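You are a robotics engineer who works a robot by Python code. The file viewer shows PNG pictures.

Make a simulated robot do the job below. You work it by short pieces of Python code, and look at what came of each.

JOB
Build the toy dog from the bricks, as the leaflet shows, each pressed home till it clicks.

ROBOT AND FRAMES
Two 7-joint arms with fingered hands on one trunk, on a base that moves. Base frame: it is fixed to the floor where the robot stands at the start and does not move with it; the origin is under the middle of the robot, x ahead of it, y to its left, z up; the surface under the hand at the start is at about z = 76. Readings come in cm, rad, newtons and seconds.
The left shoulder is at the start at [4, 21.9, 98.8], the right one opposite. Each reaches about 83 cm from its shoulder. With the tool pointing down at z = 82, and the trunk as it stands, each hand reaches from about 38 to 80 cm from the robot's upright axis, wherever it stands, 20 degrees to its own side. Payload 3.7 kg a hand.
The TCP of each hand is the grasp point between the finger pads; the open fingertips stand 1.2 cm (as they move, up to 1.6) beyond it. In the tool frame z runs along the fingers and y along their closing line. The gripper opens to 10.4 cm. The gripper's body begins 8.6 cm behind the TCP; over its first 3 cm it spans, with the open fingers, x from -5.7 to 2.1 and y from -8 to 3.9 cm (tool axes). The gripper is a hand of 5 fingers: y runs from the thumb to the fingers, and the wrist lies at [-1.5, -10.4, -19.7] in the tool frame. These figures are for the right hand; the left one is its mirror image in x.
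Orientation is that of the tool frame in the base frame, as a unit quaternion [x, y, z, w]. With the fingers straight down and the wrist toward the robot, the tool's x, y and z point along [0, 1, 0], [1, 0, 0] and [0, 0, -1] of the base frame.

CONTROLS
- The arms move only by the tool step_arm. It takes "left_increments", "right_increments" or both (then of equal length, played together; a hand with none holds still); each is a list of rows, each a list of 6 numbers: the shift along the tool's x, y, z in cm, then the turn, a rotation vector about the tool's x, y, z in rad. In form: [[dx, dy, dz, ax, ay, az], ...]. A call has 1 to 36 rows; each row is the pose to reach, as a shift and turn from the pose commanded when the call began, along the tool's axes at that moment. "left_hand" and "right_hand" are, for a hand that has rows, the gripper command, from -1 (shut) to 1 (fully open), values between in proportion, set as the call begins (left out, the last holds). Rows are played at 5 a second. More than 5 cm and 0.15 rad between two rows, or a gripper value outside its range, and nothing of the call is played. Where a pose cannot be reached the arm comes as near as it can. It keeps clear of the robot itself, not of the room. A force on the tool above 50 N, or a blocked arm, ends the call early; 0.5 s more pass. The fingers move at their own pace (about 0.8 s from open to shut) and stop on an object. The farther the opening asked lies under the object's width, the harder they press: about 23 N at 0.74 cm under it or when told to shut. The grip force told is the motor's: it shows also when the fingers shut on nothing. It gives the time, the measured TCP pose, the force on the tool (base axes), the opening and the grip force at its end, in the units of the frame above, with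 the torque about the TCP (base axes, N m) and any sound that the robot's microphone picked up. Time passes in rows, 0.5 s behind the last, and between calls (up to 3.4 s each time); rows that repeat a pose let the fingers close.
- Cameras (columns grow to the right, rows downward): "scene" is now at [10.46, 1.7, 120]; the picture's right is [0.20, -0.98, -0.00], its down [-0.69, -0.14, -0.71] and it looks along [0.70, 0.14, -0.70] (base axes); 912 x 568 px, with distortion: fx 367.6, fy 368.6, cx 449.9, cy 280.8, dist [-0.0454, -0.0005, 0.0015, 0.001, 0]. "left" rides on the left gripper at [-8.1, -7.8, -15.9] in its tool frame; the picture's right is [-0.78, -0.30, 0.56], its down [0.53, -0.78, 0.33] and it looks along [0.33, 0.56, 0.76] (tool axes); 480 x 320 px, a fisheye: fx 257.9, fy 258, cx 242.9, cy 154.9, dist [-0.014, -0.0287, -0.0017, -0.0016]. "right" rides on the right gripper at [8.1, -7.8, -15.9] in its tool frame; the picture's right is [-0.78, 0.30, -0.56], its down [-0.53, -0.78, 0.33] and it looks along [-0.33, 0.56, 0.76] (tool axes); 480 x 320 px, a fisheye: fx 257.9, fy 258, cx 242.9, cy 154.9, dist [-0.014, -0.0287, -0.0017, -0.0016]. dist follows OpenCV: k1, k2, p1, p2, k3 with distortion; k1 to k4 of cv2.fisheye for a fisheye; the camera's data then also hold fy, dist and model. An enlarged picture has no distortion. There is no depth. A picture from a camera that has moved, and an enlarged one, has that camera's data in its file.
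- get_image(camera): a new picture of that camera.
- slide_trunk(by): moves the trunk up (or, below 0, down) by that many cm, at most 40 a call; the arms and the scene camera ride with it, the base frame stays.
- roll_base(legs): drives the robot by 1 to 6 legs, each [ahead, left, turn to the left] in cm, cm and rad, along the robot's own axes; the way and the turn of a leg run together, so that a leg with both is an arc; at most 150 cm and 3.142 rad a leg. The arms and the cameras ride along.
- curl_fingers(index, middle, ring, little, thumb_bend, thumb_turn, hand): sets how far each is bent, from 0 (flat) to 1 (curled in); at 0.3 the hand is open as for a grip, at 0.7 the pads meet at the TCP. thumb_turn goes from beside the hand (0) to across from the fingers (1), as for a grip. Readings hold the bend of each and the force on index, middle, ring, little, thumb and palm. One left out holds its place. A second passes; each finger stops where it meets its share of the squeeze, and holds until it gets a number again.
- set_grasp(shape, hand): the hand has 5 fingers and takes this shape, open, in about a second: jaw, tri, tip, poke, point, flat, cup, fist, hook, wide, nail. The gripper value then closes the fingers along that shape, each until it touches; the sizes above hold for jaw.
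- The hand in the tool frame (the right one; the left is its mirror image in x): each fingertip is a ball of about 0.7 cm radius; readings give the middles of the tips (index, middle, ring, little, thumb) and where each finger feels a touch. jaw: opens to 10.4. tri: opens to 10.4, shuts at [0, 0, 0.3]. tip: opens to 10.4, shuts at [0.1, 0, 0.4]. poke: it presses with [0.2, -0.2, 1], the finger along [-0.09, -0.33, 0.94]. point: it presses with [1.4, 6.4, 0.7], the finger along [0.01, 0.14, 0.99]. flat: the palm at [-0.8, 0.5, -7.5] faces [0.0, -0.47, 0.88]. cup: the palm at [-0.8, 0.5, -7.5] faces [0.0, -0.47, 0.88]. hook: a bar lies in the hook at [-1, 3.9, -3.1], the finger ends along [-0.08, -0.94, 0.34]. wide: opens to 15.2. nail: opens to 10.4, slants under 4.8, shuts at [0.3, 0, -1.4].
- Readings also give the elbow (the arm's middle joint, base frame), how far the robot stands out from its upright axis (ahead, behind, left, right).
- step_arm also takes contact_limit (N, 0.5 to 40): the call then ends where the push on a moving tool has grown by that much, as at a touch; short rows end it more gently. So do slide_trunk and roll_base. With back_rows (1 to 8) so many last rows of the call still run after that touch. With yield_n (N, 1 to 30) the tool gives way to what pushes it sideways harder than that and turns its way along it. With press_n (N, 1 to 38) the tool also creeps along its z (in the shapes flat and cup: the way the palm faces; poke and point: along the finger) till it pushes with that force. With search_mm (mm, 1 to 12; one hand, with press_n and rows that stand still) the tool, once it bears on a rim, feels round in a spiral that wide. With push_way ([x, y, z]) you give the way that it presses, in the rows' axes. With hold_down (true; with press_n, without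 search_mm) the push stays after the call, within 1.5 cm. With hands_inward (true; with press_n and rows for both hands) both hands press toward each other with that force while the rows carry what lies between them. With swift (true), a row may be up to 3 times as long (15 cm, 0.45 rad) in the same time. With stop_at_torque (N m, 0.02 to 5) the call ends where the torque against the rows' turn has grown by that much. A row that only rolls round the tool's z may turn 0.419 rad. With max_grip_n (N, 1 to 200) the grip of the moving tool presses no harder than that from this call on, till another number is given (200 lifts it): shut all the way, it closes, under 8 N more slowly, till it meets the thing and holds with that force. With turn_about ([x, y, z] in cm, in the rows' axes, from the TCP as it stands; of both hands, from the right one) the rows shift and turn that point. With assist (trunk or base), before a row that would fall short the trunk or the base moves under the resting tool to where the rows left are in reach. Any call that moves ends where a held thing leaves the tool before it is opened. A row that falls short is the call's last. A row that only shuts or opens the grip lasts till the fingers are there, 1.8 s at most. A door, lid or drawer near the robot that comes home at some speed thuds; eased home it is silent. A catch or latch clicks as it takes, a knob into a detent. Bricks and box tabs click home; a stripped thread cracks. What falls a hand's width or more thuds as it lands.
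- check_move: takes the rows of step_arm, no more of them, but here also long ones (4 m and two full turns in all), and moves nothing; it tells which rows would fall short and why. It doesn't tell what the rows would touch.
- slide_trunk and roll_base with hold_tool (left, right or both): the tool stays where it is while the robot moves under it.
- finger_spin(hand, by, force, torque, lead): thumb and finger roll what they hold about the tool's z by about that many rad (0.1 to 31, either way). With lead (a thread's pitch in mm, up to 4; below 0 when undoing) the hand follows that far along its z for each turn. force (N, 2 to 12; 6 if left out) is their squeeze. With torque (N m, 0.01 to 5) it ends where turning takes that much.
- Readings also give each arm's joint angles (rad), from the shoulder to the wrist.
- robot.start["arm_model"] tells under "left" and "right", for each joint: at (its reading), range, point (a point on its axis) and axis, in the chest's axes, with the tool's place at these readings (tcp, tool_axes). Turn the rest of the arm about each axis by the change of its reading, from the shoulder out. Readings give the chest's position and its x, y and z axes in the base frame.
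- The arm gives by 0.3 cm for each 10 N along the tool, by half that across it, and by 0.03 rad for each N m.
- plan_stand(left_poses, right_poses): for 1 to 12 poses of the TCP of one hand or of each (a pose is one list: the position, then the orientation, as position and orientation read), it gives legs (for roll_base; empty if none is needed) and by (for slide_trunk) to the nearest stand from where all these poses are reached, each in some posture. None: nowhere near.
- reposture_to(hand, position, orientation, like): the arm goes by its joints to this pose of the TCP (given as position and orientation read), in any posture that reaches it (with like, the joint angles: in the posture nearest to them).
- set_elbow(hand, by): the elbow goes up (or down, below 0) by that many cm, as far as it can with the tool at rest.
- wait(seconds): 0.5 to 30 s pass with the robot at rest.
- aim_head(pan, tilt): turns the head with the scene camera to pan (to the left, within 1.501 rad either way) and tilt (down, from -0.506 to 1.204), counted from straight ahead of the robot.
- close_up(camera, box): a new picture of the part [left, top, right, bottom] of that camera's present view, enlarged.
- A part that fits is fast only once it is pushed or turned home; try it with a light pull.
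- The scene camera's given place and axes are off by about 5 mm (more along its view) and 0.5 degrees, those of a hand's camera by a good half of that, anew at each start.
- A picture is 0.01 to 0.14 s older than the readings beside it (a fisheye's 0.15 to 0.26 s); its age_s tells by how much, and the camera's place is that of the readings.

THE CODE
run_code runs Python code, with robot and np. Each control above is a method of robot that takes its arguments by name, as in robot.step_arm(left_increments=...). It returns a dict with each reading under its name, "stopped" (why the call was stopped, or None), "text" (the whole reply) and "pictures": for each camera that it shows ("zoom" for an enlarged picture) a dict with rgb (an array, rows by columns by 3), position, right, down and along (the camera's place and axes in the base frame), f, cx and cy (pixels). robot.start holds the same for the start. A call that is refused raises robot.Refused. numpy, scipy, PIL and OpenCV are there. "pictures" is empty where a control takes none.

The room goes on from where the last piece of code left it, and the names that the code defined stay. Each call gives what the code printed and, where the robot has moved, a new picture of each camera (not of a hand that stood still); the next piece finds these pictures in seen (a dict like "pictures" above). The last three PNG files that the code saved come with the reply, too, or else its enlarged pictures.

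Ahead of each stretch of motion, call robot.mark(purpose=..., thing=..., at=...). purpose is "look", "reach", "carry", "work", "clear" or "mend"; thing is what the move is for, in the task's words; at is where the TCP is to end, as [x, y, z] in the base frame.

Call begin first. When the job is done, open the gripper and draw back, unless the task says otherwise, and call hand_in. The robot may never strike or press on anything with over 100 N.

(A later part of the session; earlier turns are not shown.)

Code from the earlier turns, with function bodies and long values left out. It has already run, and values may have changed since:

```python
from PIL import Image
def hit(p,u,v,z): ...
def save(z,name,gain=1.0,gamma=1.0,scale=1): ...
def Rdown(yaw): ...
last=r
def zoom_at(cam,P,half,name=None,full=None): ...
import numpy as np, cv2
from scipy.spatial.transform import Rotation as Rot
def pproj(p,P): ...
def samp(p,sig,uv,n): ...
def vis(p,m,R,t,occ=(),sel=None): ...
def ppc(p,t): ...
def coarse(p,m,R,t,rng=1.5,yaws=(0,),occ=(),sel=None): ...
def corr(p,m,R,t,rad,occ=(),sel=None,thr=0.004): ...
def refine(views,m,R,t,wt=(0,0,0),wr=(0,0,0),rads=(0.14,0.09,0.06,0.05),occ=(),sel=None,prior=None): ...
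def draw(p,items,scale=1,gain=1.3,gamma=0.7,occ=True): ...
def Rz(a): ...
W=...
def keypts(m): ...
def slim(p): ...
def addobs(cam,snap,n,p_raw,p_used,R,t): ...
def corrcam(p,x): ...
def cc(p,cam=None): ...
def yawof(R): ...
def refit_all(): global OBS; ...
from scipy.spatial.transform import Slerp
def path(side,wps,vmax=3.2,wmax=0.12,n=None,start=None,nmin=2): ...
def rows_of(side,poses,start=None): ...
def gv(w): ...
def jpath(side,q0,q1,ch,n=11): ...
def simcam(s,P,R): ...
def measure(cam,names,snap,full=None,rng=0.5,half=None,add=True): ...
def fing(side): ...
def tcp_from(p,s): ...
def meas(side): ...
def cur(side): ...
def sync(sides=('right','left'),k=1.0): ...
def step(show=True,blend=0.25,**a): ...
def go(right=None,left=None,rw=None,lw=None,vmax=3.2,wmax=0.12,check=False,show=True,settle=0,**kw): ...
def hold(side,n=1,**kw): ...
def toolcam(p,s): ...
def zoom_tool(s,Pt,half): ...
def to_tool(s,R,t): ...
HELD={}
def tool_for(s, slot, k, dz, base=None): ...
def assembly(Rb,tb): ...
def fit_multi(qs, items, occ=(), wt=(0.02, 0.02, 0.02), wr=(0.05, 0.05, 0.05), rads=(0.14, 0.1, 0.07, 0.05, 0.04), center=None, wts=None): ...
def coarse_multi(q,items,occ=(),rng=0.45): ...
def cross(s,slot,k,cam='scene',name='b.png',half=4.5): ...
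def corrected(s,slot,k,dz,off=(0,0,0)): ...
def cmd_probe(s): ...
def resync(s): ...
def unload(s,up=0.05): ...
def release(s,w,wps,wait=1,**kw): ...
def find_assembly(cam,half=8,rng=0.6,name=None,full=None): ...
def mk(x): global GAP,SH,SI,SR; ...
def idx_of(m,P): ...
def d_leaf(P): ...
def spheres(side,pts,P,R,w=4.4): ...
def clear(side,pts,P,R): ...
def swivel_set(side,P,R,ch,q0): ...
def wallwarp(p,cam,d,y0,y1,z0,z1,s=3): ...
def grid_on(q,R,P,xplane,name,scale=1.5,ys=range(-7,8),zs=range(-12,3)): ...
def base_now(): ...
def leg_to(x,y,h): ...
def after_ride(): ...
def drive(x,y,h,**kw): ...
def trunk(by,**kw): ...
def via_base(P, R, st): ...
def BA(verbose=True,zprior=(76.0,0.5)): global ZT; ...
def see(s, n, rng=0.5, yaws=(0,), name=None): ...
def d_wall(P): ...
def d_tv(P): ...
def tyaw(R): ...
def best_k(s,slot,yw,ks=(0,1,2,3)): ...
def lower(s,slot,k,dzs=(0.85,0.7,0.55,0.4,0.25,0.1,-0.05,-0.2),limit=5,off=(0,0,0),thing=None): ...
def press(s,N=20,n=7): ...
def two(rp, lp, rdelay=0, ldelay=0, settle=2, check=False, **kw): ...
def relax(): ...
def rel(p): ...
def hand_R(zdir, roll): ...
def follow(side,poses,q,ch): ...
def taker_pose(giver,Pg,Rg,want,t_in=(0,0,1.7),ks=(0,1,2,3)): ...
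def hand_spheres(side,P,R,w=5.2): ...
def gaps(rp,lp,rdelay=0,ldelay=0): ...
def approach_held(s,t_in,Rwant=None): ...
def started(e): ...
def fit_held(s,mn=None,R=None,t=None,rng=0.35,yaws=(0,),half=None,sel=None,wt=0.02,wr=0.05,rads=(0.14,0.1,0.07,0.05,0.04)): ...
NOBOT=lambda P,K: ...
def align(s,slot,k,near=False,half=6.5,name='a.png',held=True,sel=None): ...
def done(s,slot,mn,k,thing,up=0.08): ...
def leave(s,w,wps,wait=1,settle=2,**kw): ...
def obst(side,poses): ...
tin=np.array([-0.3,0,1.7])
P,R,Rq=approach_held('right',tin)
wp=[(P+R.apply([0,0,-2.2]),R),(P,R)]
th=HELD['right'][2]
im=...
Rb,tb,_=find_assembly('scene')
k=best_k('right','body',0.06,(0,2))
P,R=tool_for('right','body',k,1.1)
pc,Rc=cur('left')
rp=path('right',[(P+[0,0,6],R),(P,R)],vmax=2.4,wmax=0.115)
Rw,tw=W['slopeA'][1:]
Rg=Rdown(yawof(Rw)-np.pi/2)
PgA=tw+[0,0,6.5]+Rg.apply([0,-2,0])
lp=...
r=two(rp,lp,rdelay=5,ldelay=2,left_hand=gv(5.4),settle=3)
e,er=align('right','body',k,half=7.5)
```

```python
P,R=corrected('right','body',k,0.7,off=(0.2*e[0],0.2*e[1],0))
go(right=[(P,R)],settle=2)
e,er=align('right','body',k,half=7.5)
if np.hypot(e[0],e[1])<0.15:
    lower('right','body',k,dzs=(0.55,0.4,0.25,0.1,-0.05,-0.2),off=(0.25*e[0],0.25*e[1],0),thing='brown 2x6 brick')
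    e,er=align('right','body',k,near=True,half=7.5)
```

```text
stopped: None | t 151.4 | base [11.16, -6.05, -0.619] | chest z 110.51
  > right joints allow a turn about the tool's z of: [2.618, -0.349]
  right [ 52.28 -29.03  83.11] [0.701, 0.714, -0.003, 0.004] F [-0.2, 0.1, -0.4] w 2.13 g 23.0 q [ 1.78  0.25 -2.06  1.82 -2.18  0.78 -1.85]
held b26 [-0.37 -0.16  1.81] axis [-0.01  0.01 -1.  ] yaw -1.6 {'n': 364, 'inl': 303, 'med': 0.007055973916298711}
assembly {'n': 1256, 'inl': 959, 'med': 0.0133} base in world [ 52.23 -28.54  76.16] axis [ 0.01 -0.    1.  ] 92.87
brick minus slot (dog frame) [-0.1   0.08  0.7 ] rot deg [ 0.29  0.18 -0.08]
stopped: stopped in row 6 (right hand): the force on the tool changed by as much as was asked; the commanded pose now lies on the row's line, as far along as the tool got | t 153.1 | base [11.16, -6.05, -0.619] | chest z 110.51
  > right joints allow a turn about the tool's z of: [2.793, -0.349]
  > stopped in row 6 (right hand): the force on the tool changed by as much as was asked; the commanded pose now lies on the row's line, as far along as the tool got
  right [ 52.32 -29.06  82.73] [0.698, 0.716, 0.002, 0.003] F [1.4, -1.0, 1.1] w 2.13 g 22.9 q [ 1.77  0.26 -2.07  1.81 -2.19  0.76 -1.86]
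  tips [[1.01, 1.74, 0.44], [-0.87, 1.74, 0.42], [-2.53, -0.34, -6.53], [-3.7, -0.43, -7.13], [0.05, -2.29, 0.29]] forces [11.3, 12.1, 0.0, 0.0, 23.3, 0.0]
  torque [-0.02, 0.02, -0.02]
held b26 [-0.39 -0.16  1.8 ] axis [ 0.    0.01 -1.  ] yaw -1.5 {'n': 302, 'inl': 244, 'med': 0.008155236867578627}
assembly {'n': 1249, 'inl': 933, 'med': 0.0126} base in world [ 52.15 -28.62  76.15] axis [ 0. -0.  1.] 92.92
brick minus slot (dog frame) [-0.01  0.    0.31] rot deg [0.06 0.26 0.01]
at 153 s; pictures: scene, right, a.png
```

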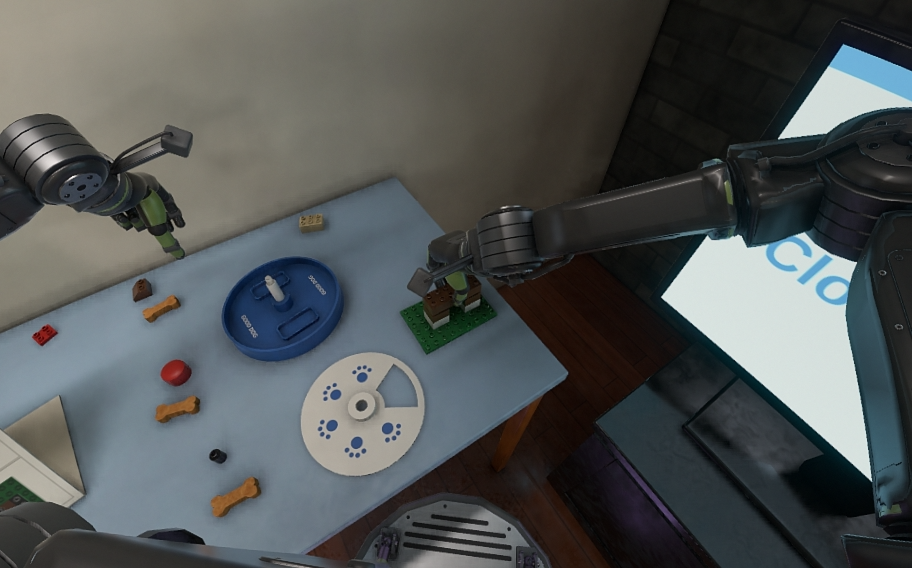

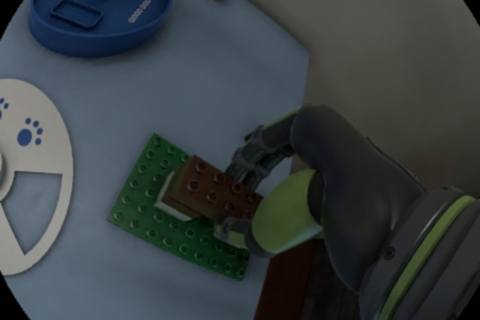

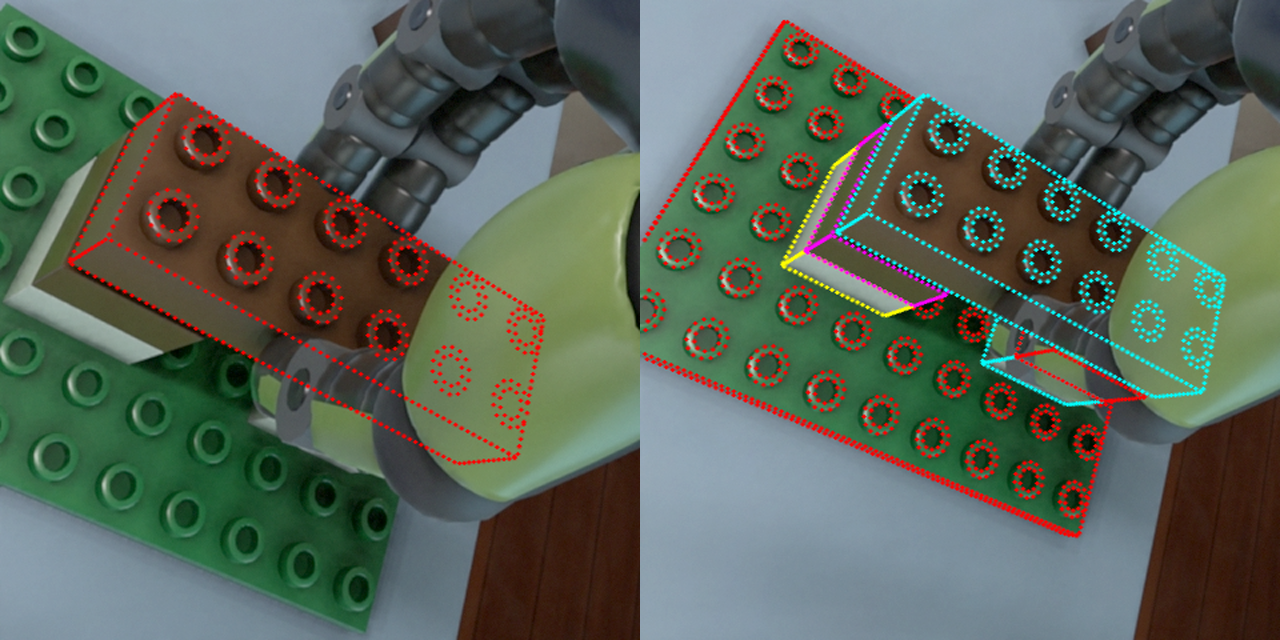

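```python
r=press('right',30,8);e,er=align('right','body',k,near=True,half=7.5)
p=zoom_at('scene',W['base'][2]+[0,0,4],5.5);save(p,'b.png',1.6,0.65)
```

```text
stopped: None | t 155.0 | base [11.16, -6.05, -0.619] | chest z 110.48
  > right joints allow a turn about the tool's z of: [2.618, -0.349]
  > heard: click
  right [ 52.52 -28.99  81.82] [0.698, 0.716, 0.004, 0.006] F [-3.2, -1.4, 25.3] w 2.39 g 22.8 q [ 1.74  0.25 -2.07  1.79 -2.24  0.76 -1.84]
  tips [[0.79, 1.51, 0.27], [-0.84, 1.63, 0.32], [-2.53, -0.34, -6.53], [-3.7, -0.43, -7.13], [-0.15, -2.47, 0.32]] forces [11.7, 12.8, 0.0, 0.0, 27.2, 0.0]
  mean [-2.25, -0.97, 20.1] torque [-0.02, 0.13, 0.01]
held b26 [-0.54  0.04  1.76] axis [-0.01 -0.03 -1.  ] yaw -2.0 {'n': 267, 'inl': 186, 'med': 0.011755205169351534}
assembly {'n': 1207, 'inl': 902, 'med': 0.0137} base in world [ 52.13 -28.64  76.2 ] axis [ 0.01 -0.    1.  ] 92.96
brick minus slot (dog frame) [-0.11 -0.38 -0.57] rot deg [-2.93 -0.44  0.45]
at 155 s; pictures: scene, right, a.png, b.png
```

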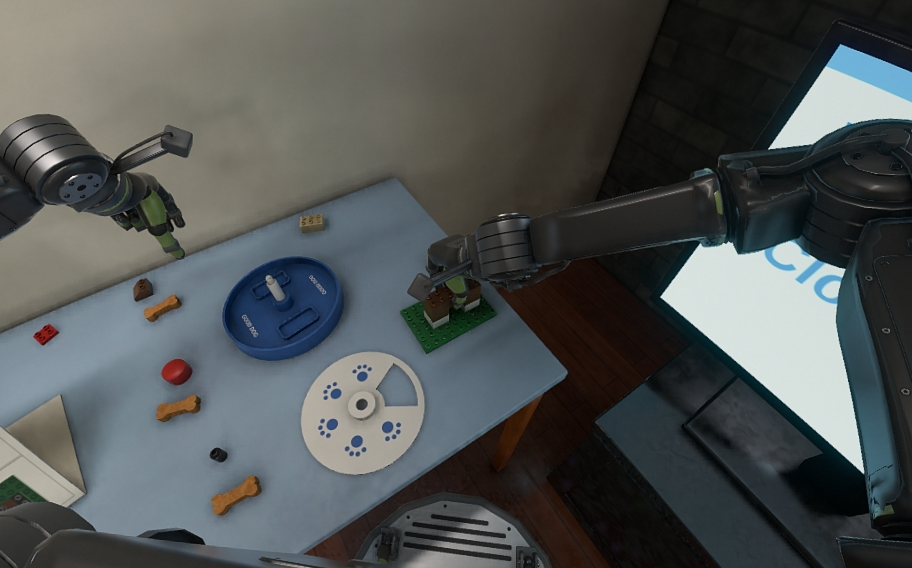

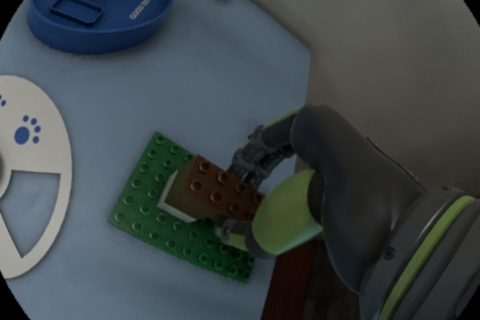

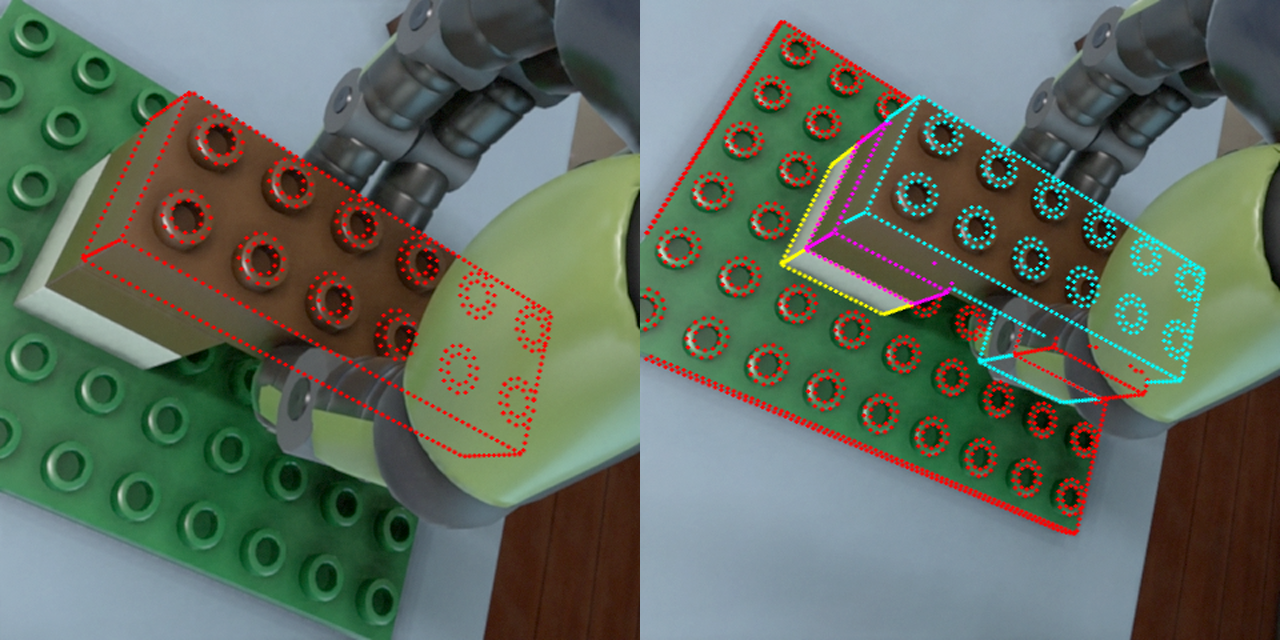

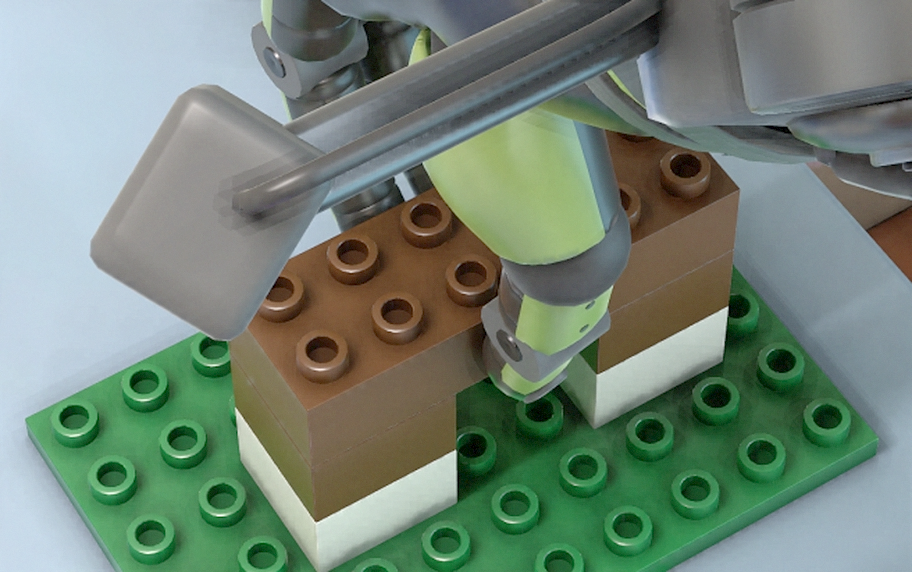

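```python
done('right','body','b26',k,'brown 2x6 brick',up=0.1)
pc,Rc=cur('right');wp=[(pc+[0,0,4],Rc),(np.array([35,-51,90]),Rdown(-0.4))]
print(obst('right',path('right',wp)[3:]))
leave('right',5.4,wp,wait=2,settle=0,vmax=3.0);print(last['right_elbow'],d_tv(last['right_elbow'])-7)
Rw,tw=W['slopeA'][1:];Rg=Rdown(yawof(Rw)-np.pi/2);PgA=tw+[0,0,6.5]+Rg.apply([0,-2,0])
robot.mark(purpose='reach',thing='brown slope for the tail',at=(tw+[0,0,1.7]).tolist())
trunk(10)
wp=[(PgA+[-2,-2,7],Rg),(PgA,Rg)];print(obst('left',path('left',wp+[(PgA+[1.3,0,-4.8],Rg)])));go(left=wp,check=True)
```

```text
stopped: None | t 155.7 | base [11.17, -6.05, -0.619] | chest z 110.42
  > right joints allow a turn about the tool's z of: [2.618, -0.349]
  right [ 52.34 -29.05  81.89] [0.698, 0.716, 0.002, 0.001] F [0.5, 1.1, 2.1] w 2.2 g 23.1 q [ 1.75  0.26 -2.07  1.8  -2.22  0.76 -1.85]
{'spindle': 27.3, 'leaf': 54.0, 'wall': 36.9, 'tv': 7.4, 'table': 14.1, 'dog': 7.2}
stopped: None | t 160.1 | base [11.16, -6.05, -0.619] | chest z 110.32
  > right joints allow a turn about the tool's z of: [5.585, -0.524]
  right [ 34.99 -51.05  90.03] [0.834, 0.552, 0.0, 0.0] F [-0.3, 0.5, -0.6] w 5.36 g 0.0 q [ 2.06  1.1  -2.16  2.19 -2.05  0.92 -2.09]
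[-2.57, -57.83, 116.54] [5.85]
stopped: None | t 161.8 | base [11.16, -6.05, -0.619] | chest z 120.59
  right [ 35.11 -51.26 100.14] [0.834, 0.552, -0.001, 0.0] F [-0.1, 0.1, -0.1] w 5.36 g 0.0 q [ 2.05  1.1  -2.16  2.19 -2.06  0.92 -2.09]
  left [ 74.19   5.84 103.25] [0.688, 0.726, 0.0, -0.003] F [-0.5, 0.0, 0.2] w 5.38 g 0.0 q [ 2.09  1.49 -2.04  2.    1.03 -1.36  1.23]
{'spindle': 16.3, 'leaf': 6.0, 'wall': 1.2, 'tv': 66.7, 'table': 4.2, 'dog': 40.2}
11 rows; ['every row is in reach']
at 162 s; pictures: scene, right, left
```

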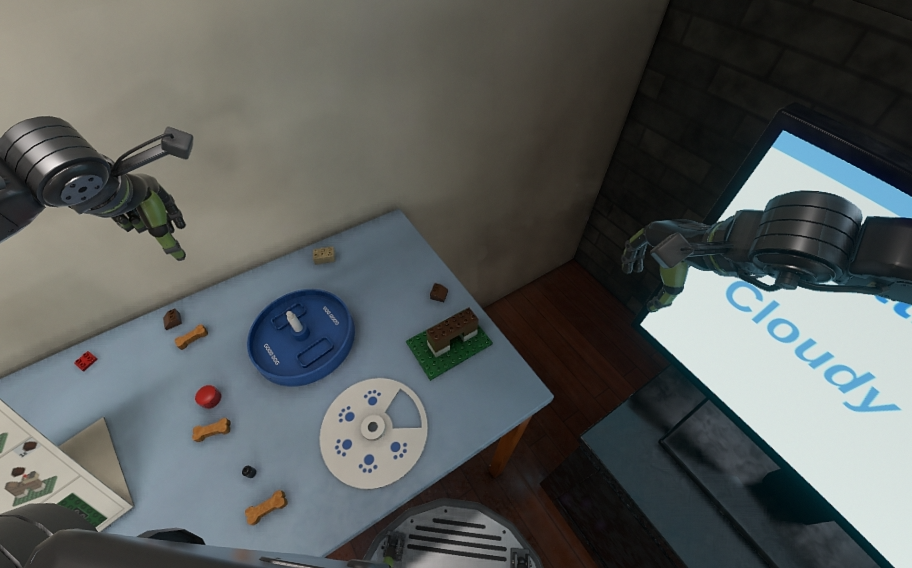

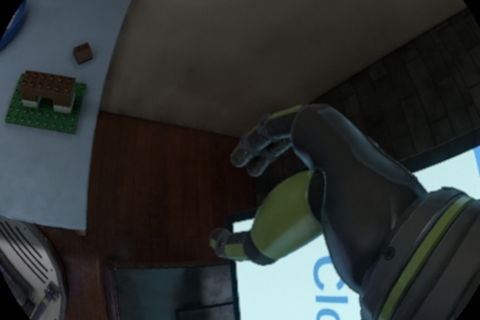

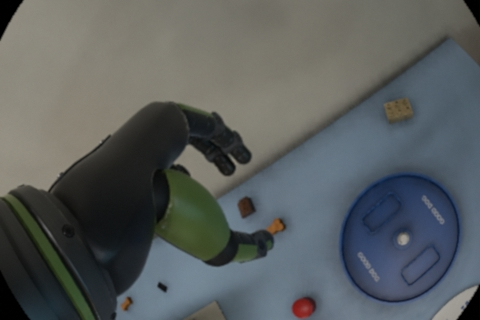

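```python
qb=cc(zoom_at('scene',[81,19,77],5,'b.png'))
go(left=wp,vmax=2.8,settle=2);print(last['left_elbow'],obst('left',[cur('left')]))
GL=see('left','slopeA',name='a.png')
```

```text
stopped: None | t 164.8 | base [11.16, -6.05, -0.619] | chest z 120.08
  > left joints allow a turn about the tool's z of: [0.175, -1.745]
  left [83.2  20.65 82.37] [0.689, 0.725, -0.001, 0.0] F [-0.8, -0.7, 0.7] w 5.38 g 0.0 q [ 1.61  1.42 -2.26  1.35  1.02 -0.47  1.11]
[50.35, 30.82, 119.14] {'spindle': 18.6, 'leaf': 6.0, 'wall': 2.5, 'tv': 71.8, 'table': 8.9, 'dog': 41.2}
see slopeA [84.86 20.46 76.27] d [-0.16 -0.06  0.19] 93.6 {'n': 213, 'inl': 169, 'med': 0.008990348587192644}
at 165 s; pictures: scene, left, b.png, a.png
```

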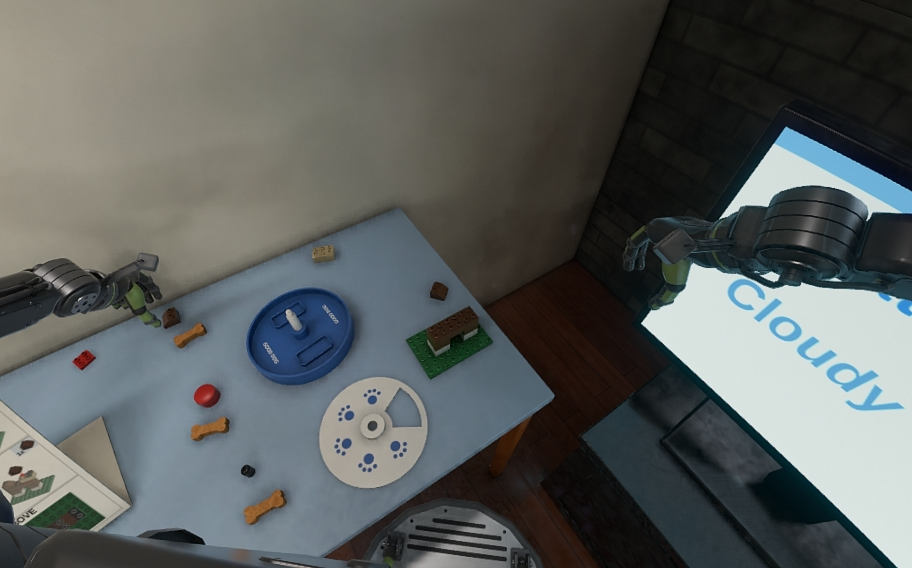

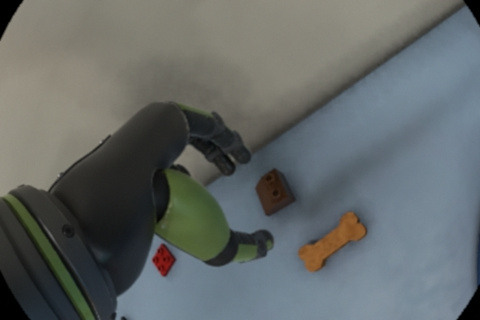

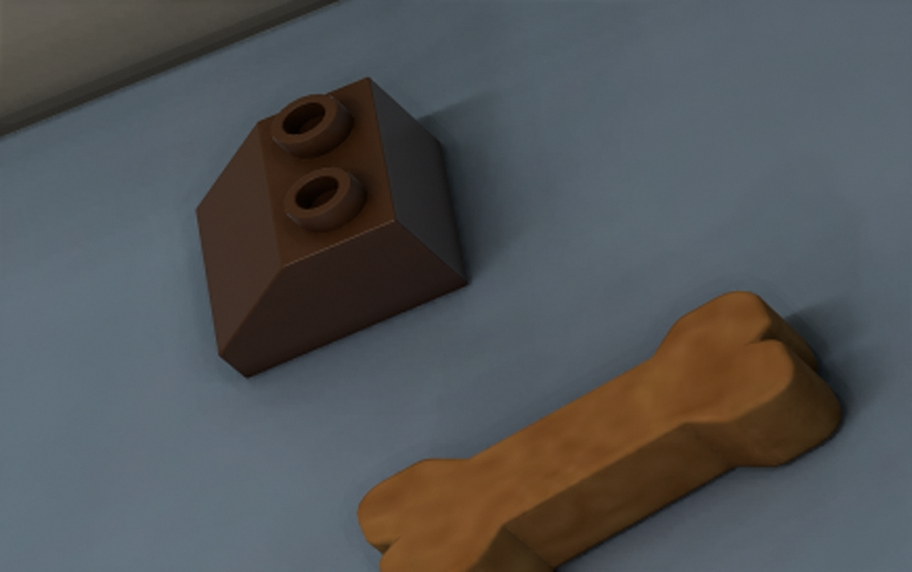

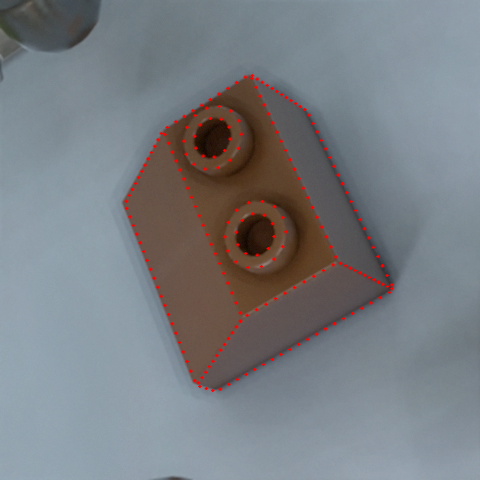

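```python
print('bone edge',hit(qb,420,460,77.5),hit(qb,372,485,77.5),hit(qb,470,460,77.5))
Rw,tw=GL;tw=(tw+W['slopeA'][2])/2
Rg=Rdown(yawof(Rw)-np.pi/2)*Rot.from_rotvec([-np.radians(2),0,0]);yd=Rz(yawof(Rw)-np.pi/2).apply([1,0,0])
Pg=tw+Rw.apply([-0.3,0,0])+[0,0,1.35]-0.7*yd;print(Pg)
r=go(left=[(Pg+[0,0,2.5],Rg),(Pg,Rg)],vmax=1.2,contact_limit=3,settle=1);fing('left')
Rh,th=to_tool('left',Rw,tw);Image.fromarray(fit_held('left','slope',Rh,th,rng=0.5)).save('a.png')
```

```text
bone edge [79.09 19.03 77.5 ] [78.97 19.68 77.5 ] [78.73 18.37 77.5 ]
[84.26 20.15 77.52]
stopped: None | t 167.4 | base [11.16, -6.05, -0.619] | chest z 119.93
  > left joints allow a turn about the tool's z of: [0.175, -1.571]
  left [84.28 19.98 77.6 ] [0.687, 0.727, 0.013, 0.011] F [-0.2, 0.2, 0.5] w 5.38 g 0.0 q [ 1.39  1.3  -2.2   1.21  0.83 -0.35  1.4 ]
  tips [[-0.89, 3.48, 0.39], [0.86, 3.35, 0.43], [2.51, -0.66, -5.59], [3.6, -0.77, -6.22], [-0.03, -3.58, 0.32]] forces [0.0, 0.0, 0.0, 0.0, 0.0, 0.1]
held slope [0.36 0.49 1.51] axis [-0.01  0.04 -1.  ] yaw -0.2 {'n': 213, 'inl': 188, 'med': 0.011281531713073513}
at 167 s; pictures: scene, left, a.png
```

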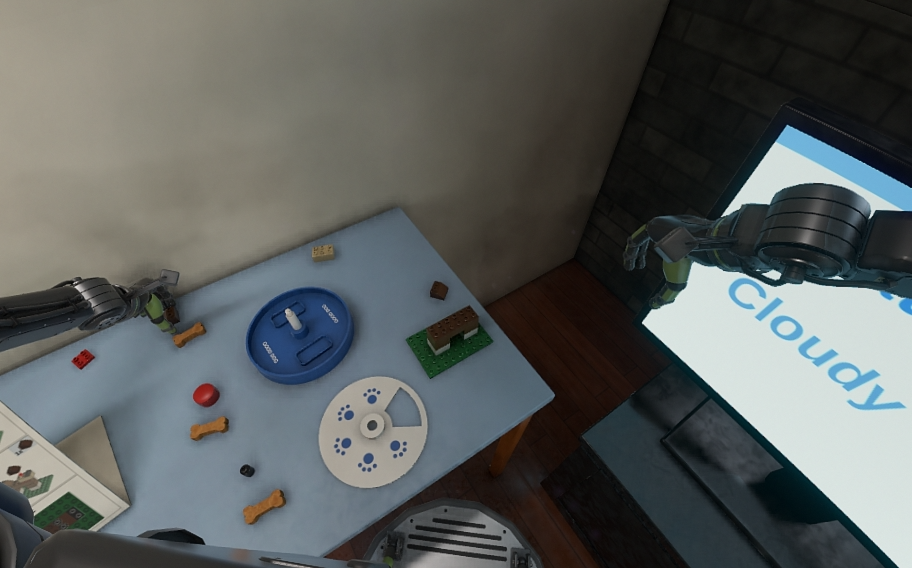

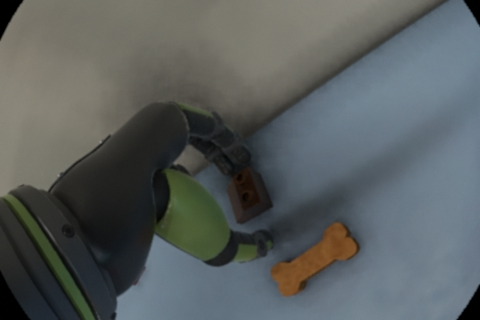

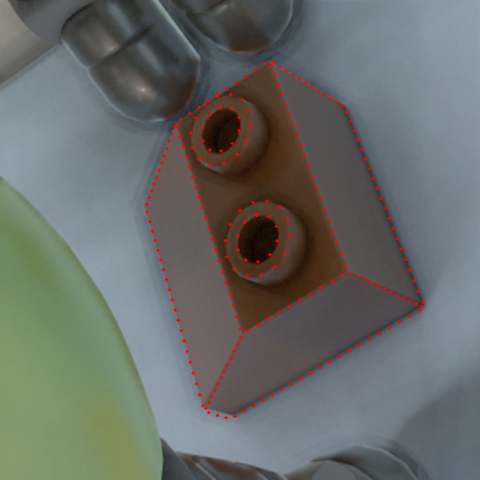

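```python
step(left_increments=[[0.03,0,0.15,0,0,0]],show=False)
hold('left',1,left_hand=-1);fing('left');print(last.get('left_touch'))
mn,Rh,th=HELD['left'];Image.fromarray(fit_held('left',mn,Rh,np.array([0.33,0,1.33]),rng=0.5)).save('a.png')
```

```text
stopped: None | t 170.1 | base [11.16, -6.05, -0.619] | chest z 119.93
  > left joints allow a turn about the tool's z of: [0.175, -1.571]
  left [84.37 20.   77.25] [0.687, 0.727, 0.013, 0.011] F [0.0, 0.6, 0.3] w 2.28 g 23.9 q [ 1.38  1.29 -2.2   1.2   0.82 -0.35  1.41]
  tips [[-0.77, 1.85, 0.38], [0.94, 1.85, 0.39], [2.42, -0.73, -6.3], [3.62, -0.69, -6.81], [0.02, -2.21, 0.23]] forces [11.6, 11.0, 0.0, 0.1, 22.7, 0.1]
[[-0.9, 1.47, 0.34], [0.91, 1.37, 0.39], None, None, [0.0, -1.71, 0.27]]
held slope [ 0.32 -0.07  1.19] axis [-0.02  0.02 -1.  ] yaw -3.1 {'n': 190, 'inl': 164, 'med': 0.010153191223480405}
at 170 s; pictures: scene, left, a.png
```

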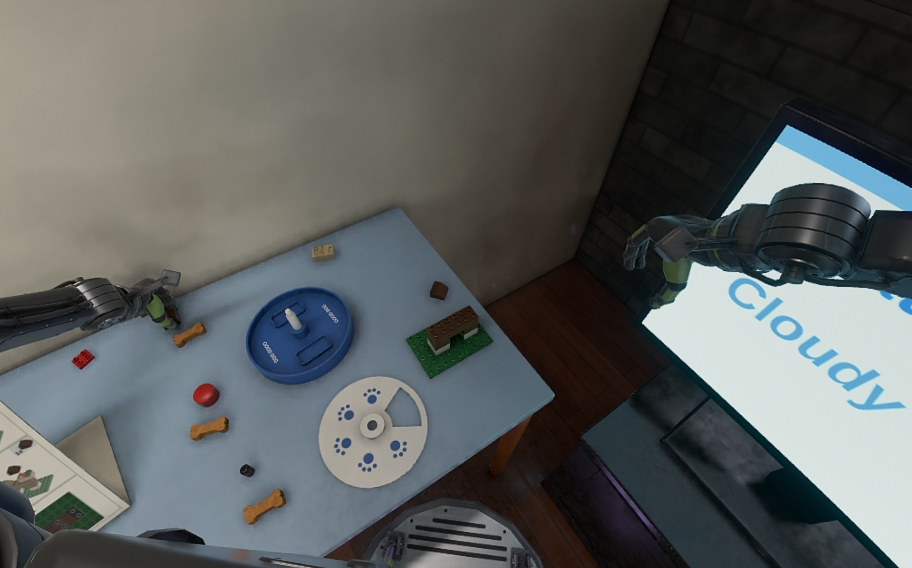

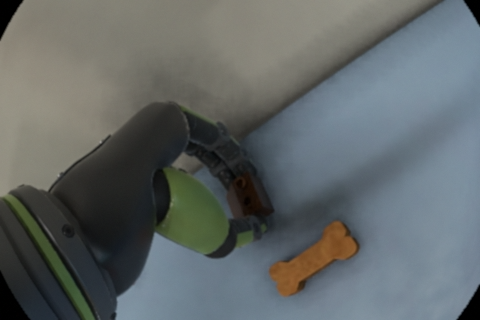

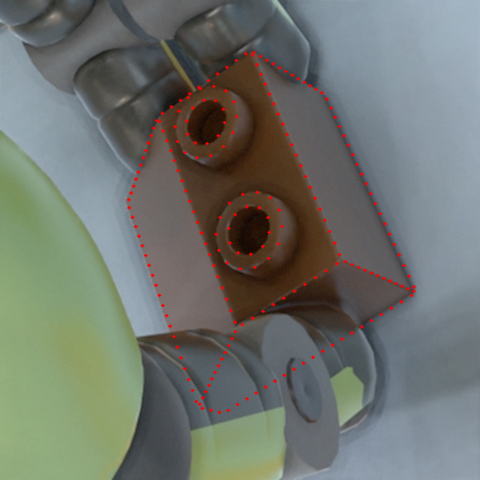

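```python
print(W['base'][2]);Rb,tb,_=find_assembly('scene')
W['base']=('base',Rz(np.radians(92.9)),np.array([52.18,-28.57,76.14]))
k=0;P,R=tool_for('left','tail',k,1.0);print(P,np.degrees(tyaw(R)))
pc,Rc=cur('left');wp=[(pc+[-0.8,0,4],Rc),(np.array([76,8,91]),Rc),(np.array([60,-17,92.5]),R),(P+[0,0.3,3.5],R),(P,R)]
lp=path('left',wp,vmax=3.2);print(obst('left',lp),gaps([cur('right')],lp)[-3:])
c=go(left=wp,check=True)
if 'every row' in c['text']:
    robot.mark(purpose='carry',thing='brown slope for the tail',at=P.tolist())
    go(left=wp,vmax=3.2,settle=3);fing('left');e,er=align('left','tail',k)
```

```text
[ 52.13 -28.64  76.2 ]
scene base [ 51.91 -28.73  76.22] 93.12 {'n': 1881, 'inl': 1623, 'med': 0.0094}
[ 52.43 -32.86  84.69] -0.184960242262293
{'spindle': 8.7, 'leaf': 5.5, 'wall': 1.6, 'tv': 24.0, 'table': 5.4, 'dog': 4.6} [7.9 7.8 7.9]
25 rows; ['every row is in reach']
stopped: None | t 176.6 | base [11.16, -6.05, -0.619] | chest z 119.96
  > left joints allow a turn about the tool's z of: [1.745, -1.396]
  left [ 52.52 -33.06  84.94] [0.707, 0.707, 0.002, 0.018] F [-0.3, -0.1, -0.5] w 2.25 g 23.2 q [ 1.39  0.16 -1.86  1.61  0.79 -1.63  2.21]
  tips [[-0.77, 1.85, 0.38], [0.94, 1.85, 0.39], [2.53, -0.33, -6.6], [3.72, -0.42, -7.08], [0.07, -2.19, 0.29]] forces [11.0, 11.5, 0.0, 0.1, 22.6, 0.1]
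held slope [ 0.37 -0.05  1.22] axis [-0.03  0.02 -1.  ] yaw -1.4 {'n': 182, 'inl': 163, 'med': 0.007611501824066528}
assembly {'n': 1366, 'inl': 1004, 'med': 0.0137} base in world [ 51.98 -28.54  76.  ] axis [0. 0. 1.] 93.07
brick minus slot (dog frame) [-0.07 -0.21  1.16] rot deg [-0.54 -0.45 -1.85]
at 177 s; pictures: scene, left, a.png
```

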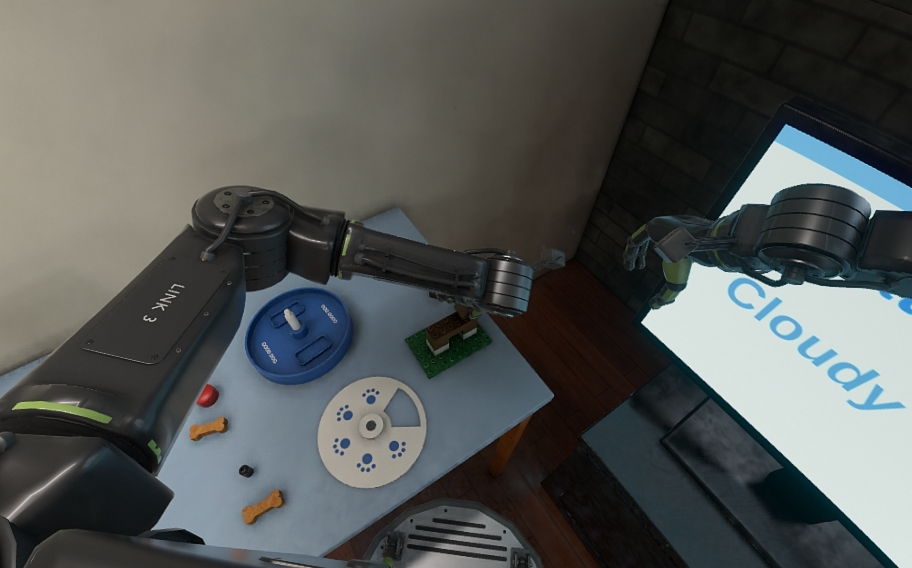

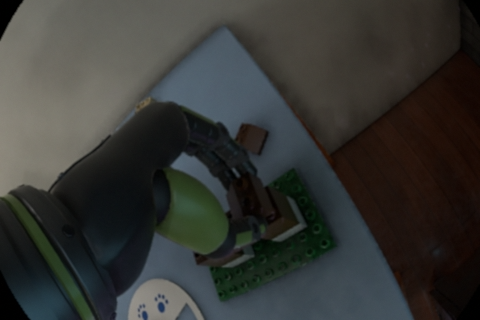

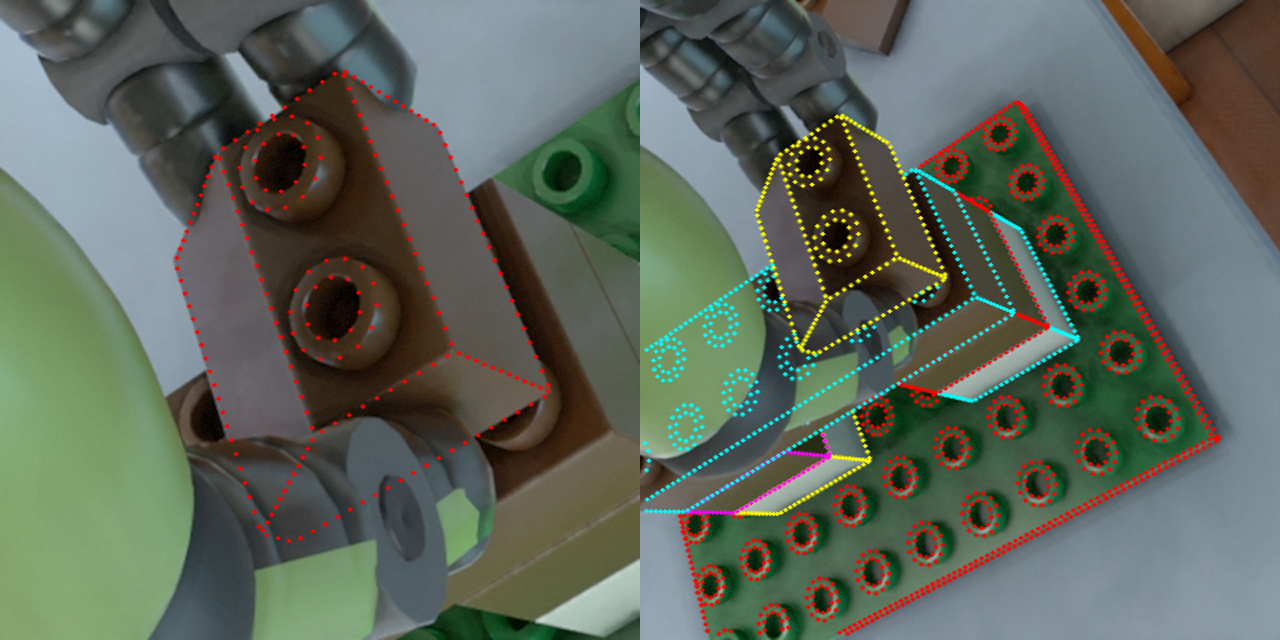

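```python
def seat(s,slot,k,e,thing,N=20,half=6.5,dopress=True):
    if np.hypot(e[0],e[1])>0.1:
        P,R=corrected(s,slot,k,0.7,off=(0.25*e[0],0.25*e[1],0));go(**{s:[(P,R)]},settle=2,show=False)
        e,er=align(s,slot,k,half=half)
    if np.hypot(e[0],e[1])>0.16: print('not aligned');return e
    lower(s,slot,k,dzs=[d for d in (0.7,0.55,0.4,0.25,0.1,-0.05,-0.2,-0.35) if d<e[2]-0.08],off=(0.25*e[0],0.25*e[1],0),thing=thing)
    e,er=align(s,slot,k,near=True,half=half)
    if dopress and started(e):
        press(s,N);e,er=align(s,slot,k,near=True,half=half,name='b.png')
    return e
e=seat('left','tail',k,e,'brown slope for the tail')
```

```text
held slope [ 0.38 -0.05  1.21] axis [-0.03  0.02 -1.  ] yaw -1.3 {'n': 186, 'inl': 167, 'med': 0.010189862390003065}
assembly {'n': 1376, 'inl': 1004, 'med': 0.0134} base in world [ 51.97 -28.61  76.07] axis [0. 0. 1.] 93.13
brick minus slot (dog frame) [ 0.05 -0.09  0.69] rot deg [ 0.22  0.04 -0.07]
stopped: stopped in row 5 (left hand): the force on the tool changed by as much as was asked; the commanded pose now lies on the row's line, as far along as the tool got | t 178.9 | base [11.16, -6.05, -0.619] | chest z 119.96
  > left joints allow a turn about the tool's z of: [1.745, -1.396]
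  > stopped in row 5 (left hand): the force on the tool changed by as much as was asked; the commanded pose now lies on the row's line, as far along as the tool got
  left [ 52.29 -33.07  84.08] [0.696, 0.718, -0.006, 0.018] F [0.0, -0.2, 0.0] w 2.25 g 23.3 q [ 1.36  0.16 -1.85  1.59  0.79 -1.63  2.23]
  tips [[-0.77, 1.85, 0.38], [0.94, 1.85, 0.39], [2.53, -0.33, -6.6], [3.72, -0.42, -7.08], [0.07, -2.19, 0.29]] forces [11.3, 11.4, 0.0, 0.1, 22.7, 0.1]
  torque [-0.02, -0.02, 0.01]
held slope [ 0.44 -0.03  1.25] axis [-0.04  0.03 -1.  ] yaw -1.5 {'n': 154, 'inl': 138, 'med': 0.008976540981025113}
assembly {'n': 1352, 'inl': 977, 'med': 0.0141} base in world [ 52.06 -28.71  76.07] axis [0.   0.01 1.  ] 93.3
brick minus slot (dog frame) [0.02 0.03 0.39] rot deg [ 0.38 -0.92  0.01]
at 179 s; pictures: scene, left, a.png
```

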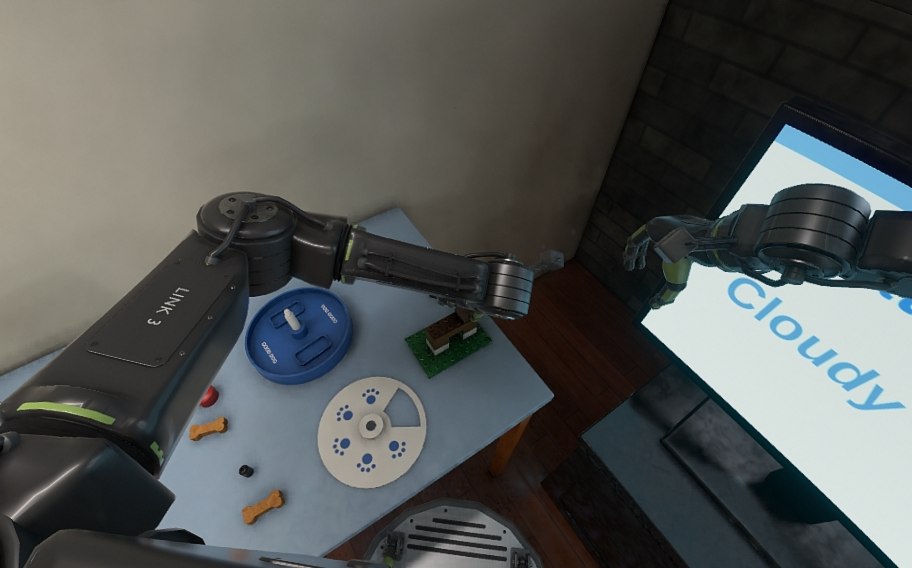

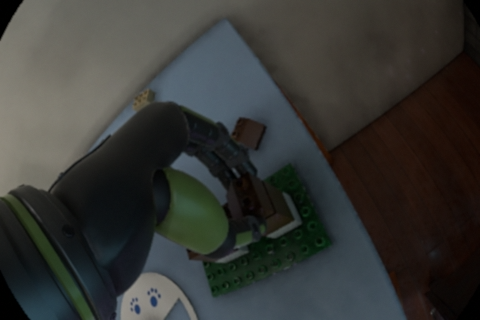

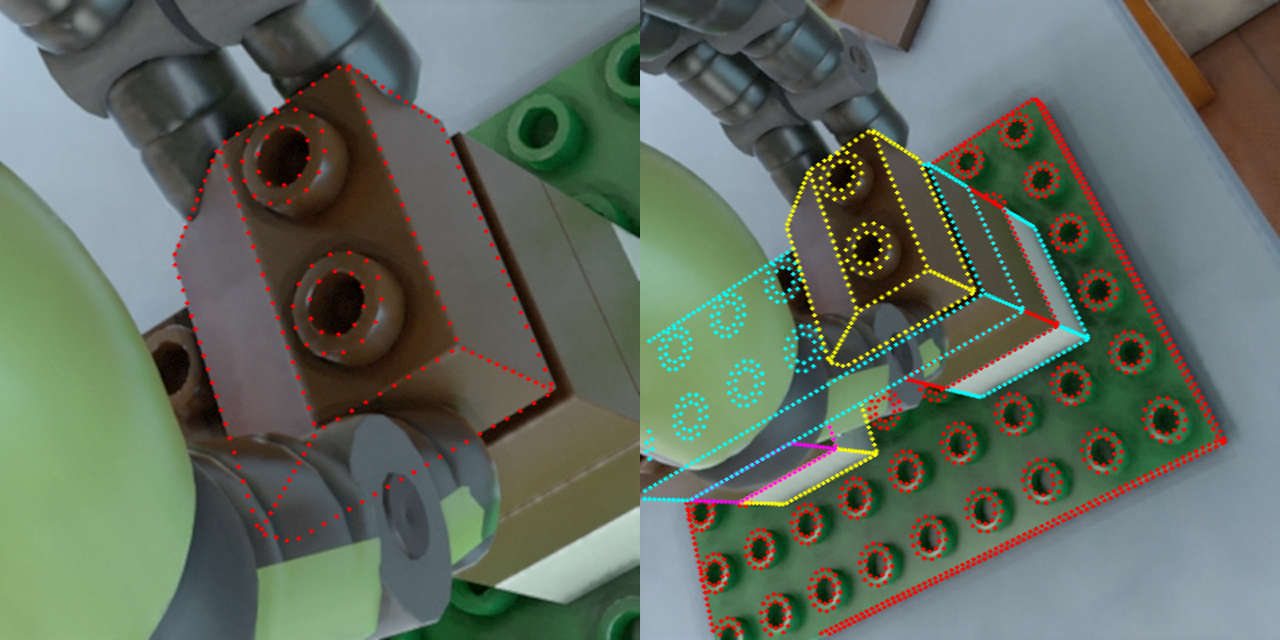

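```python
press('left',20,8);e,er=align('left','tail',k,near=True)
```

```text
stopped: None | t 180.8 | base [11.16, -6.05, -0.619] | chest z 119.94
  > left joints allow a turn about the tool's z of: [1.745, -1.396]
  > heard: click
  left [ 52.35 -33.13  83.68] [0.695, 0.718, -0.006, 0.022] F [0.0, 3.3, 21.5] w 2.31 g 23.1 q [ 1.35  0.15 -1.86  1.57  0.77 -1.62  2.23]
  tips [[-0.85, 1.83, 0.29], [0.77, 1.78, 0.4], [2.53, -0.33, -6.6], [3.72, -0.42, -7.08], [0.07, -2.19, 0.29]] forces [12.3, 13.0, 0.1, 0.0, 25.7, 0.0]
  mean [-0.82, 2.38, 15.26] torque [0.05, 0.04, 0.04]
held slope [ 0.51 -0.    1.21] axis [-0.07  0.02 -1.  ] yaw -1.2 {'n': 160, 'inl': 146, 'med': 0.008812788576402376}
assembly {'n': 1282, 'inl': 936, 'med': 0.0138} base in world [ 52.08 -28.79  76.17] axis [0.   0.01 1.  ] 93.19
brick minus slot (dog frame) [ 0.08 -0.04 -0.1 ] rot deg [-0.4  -1.88 -0.05]
at 181 s; pictures: scene, left, a.png
```

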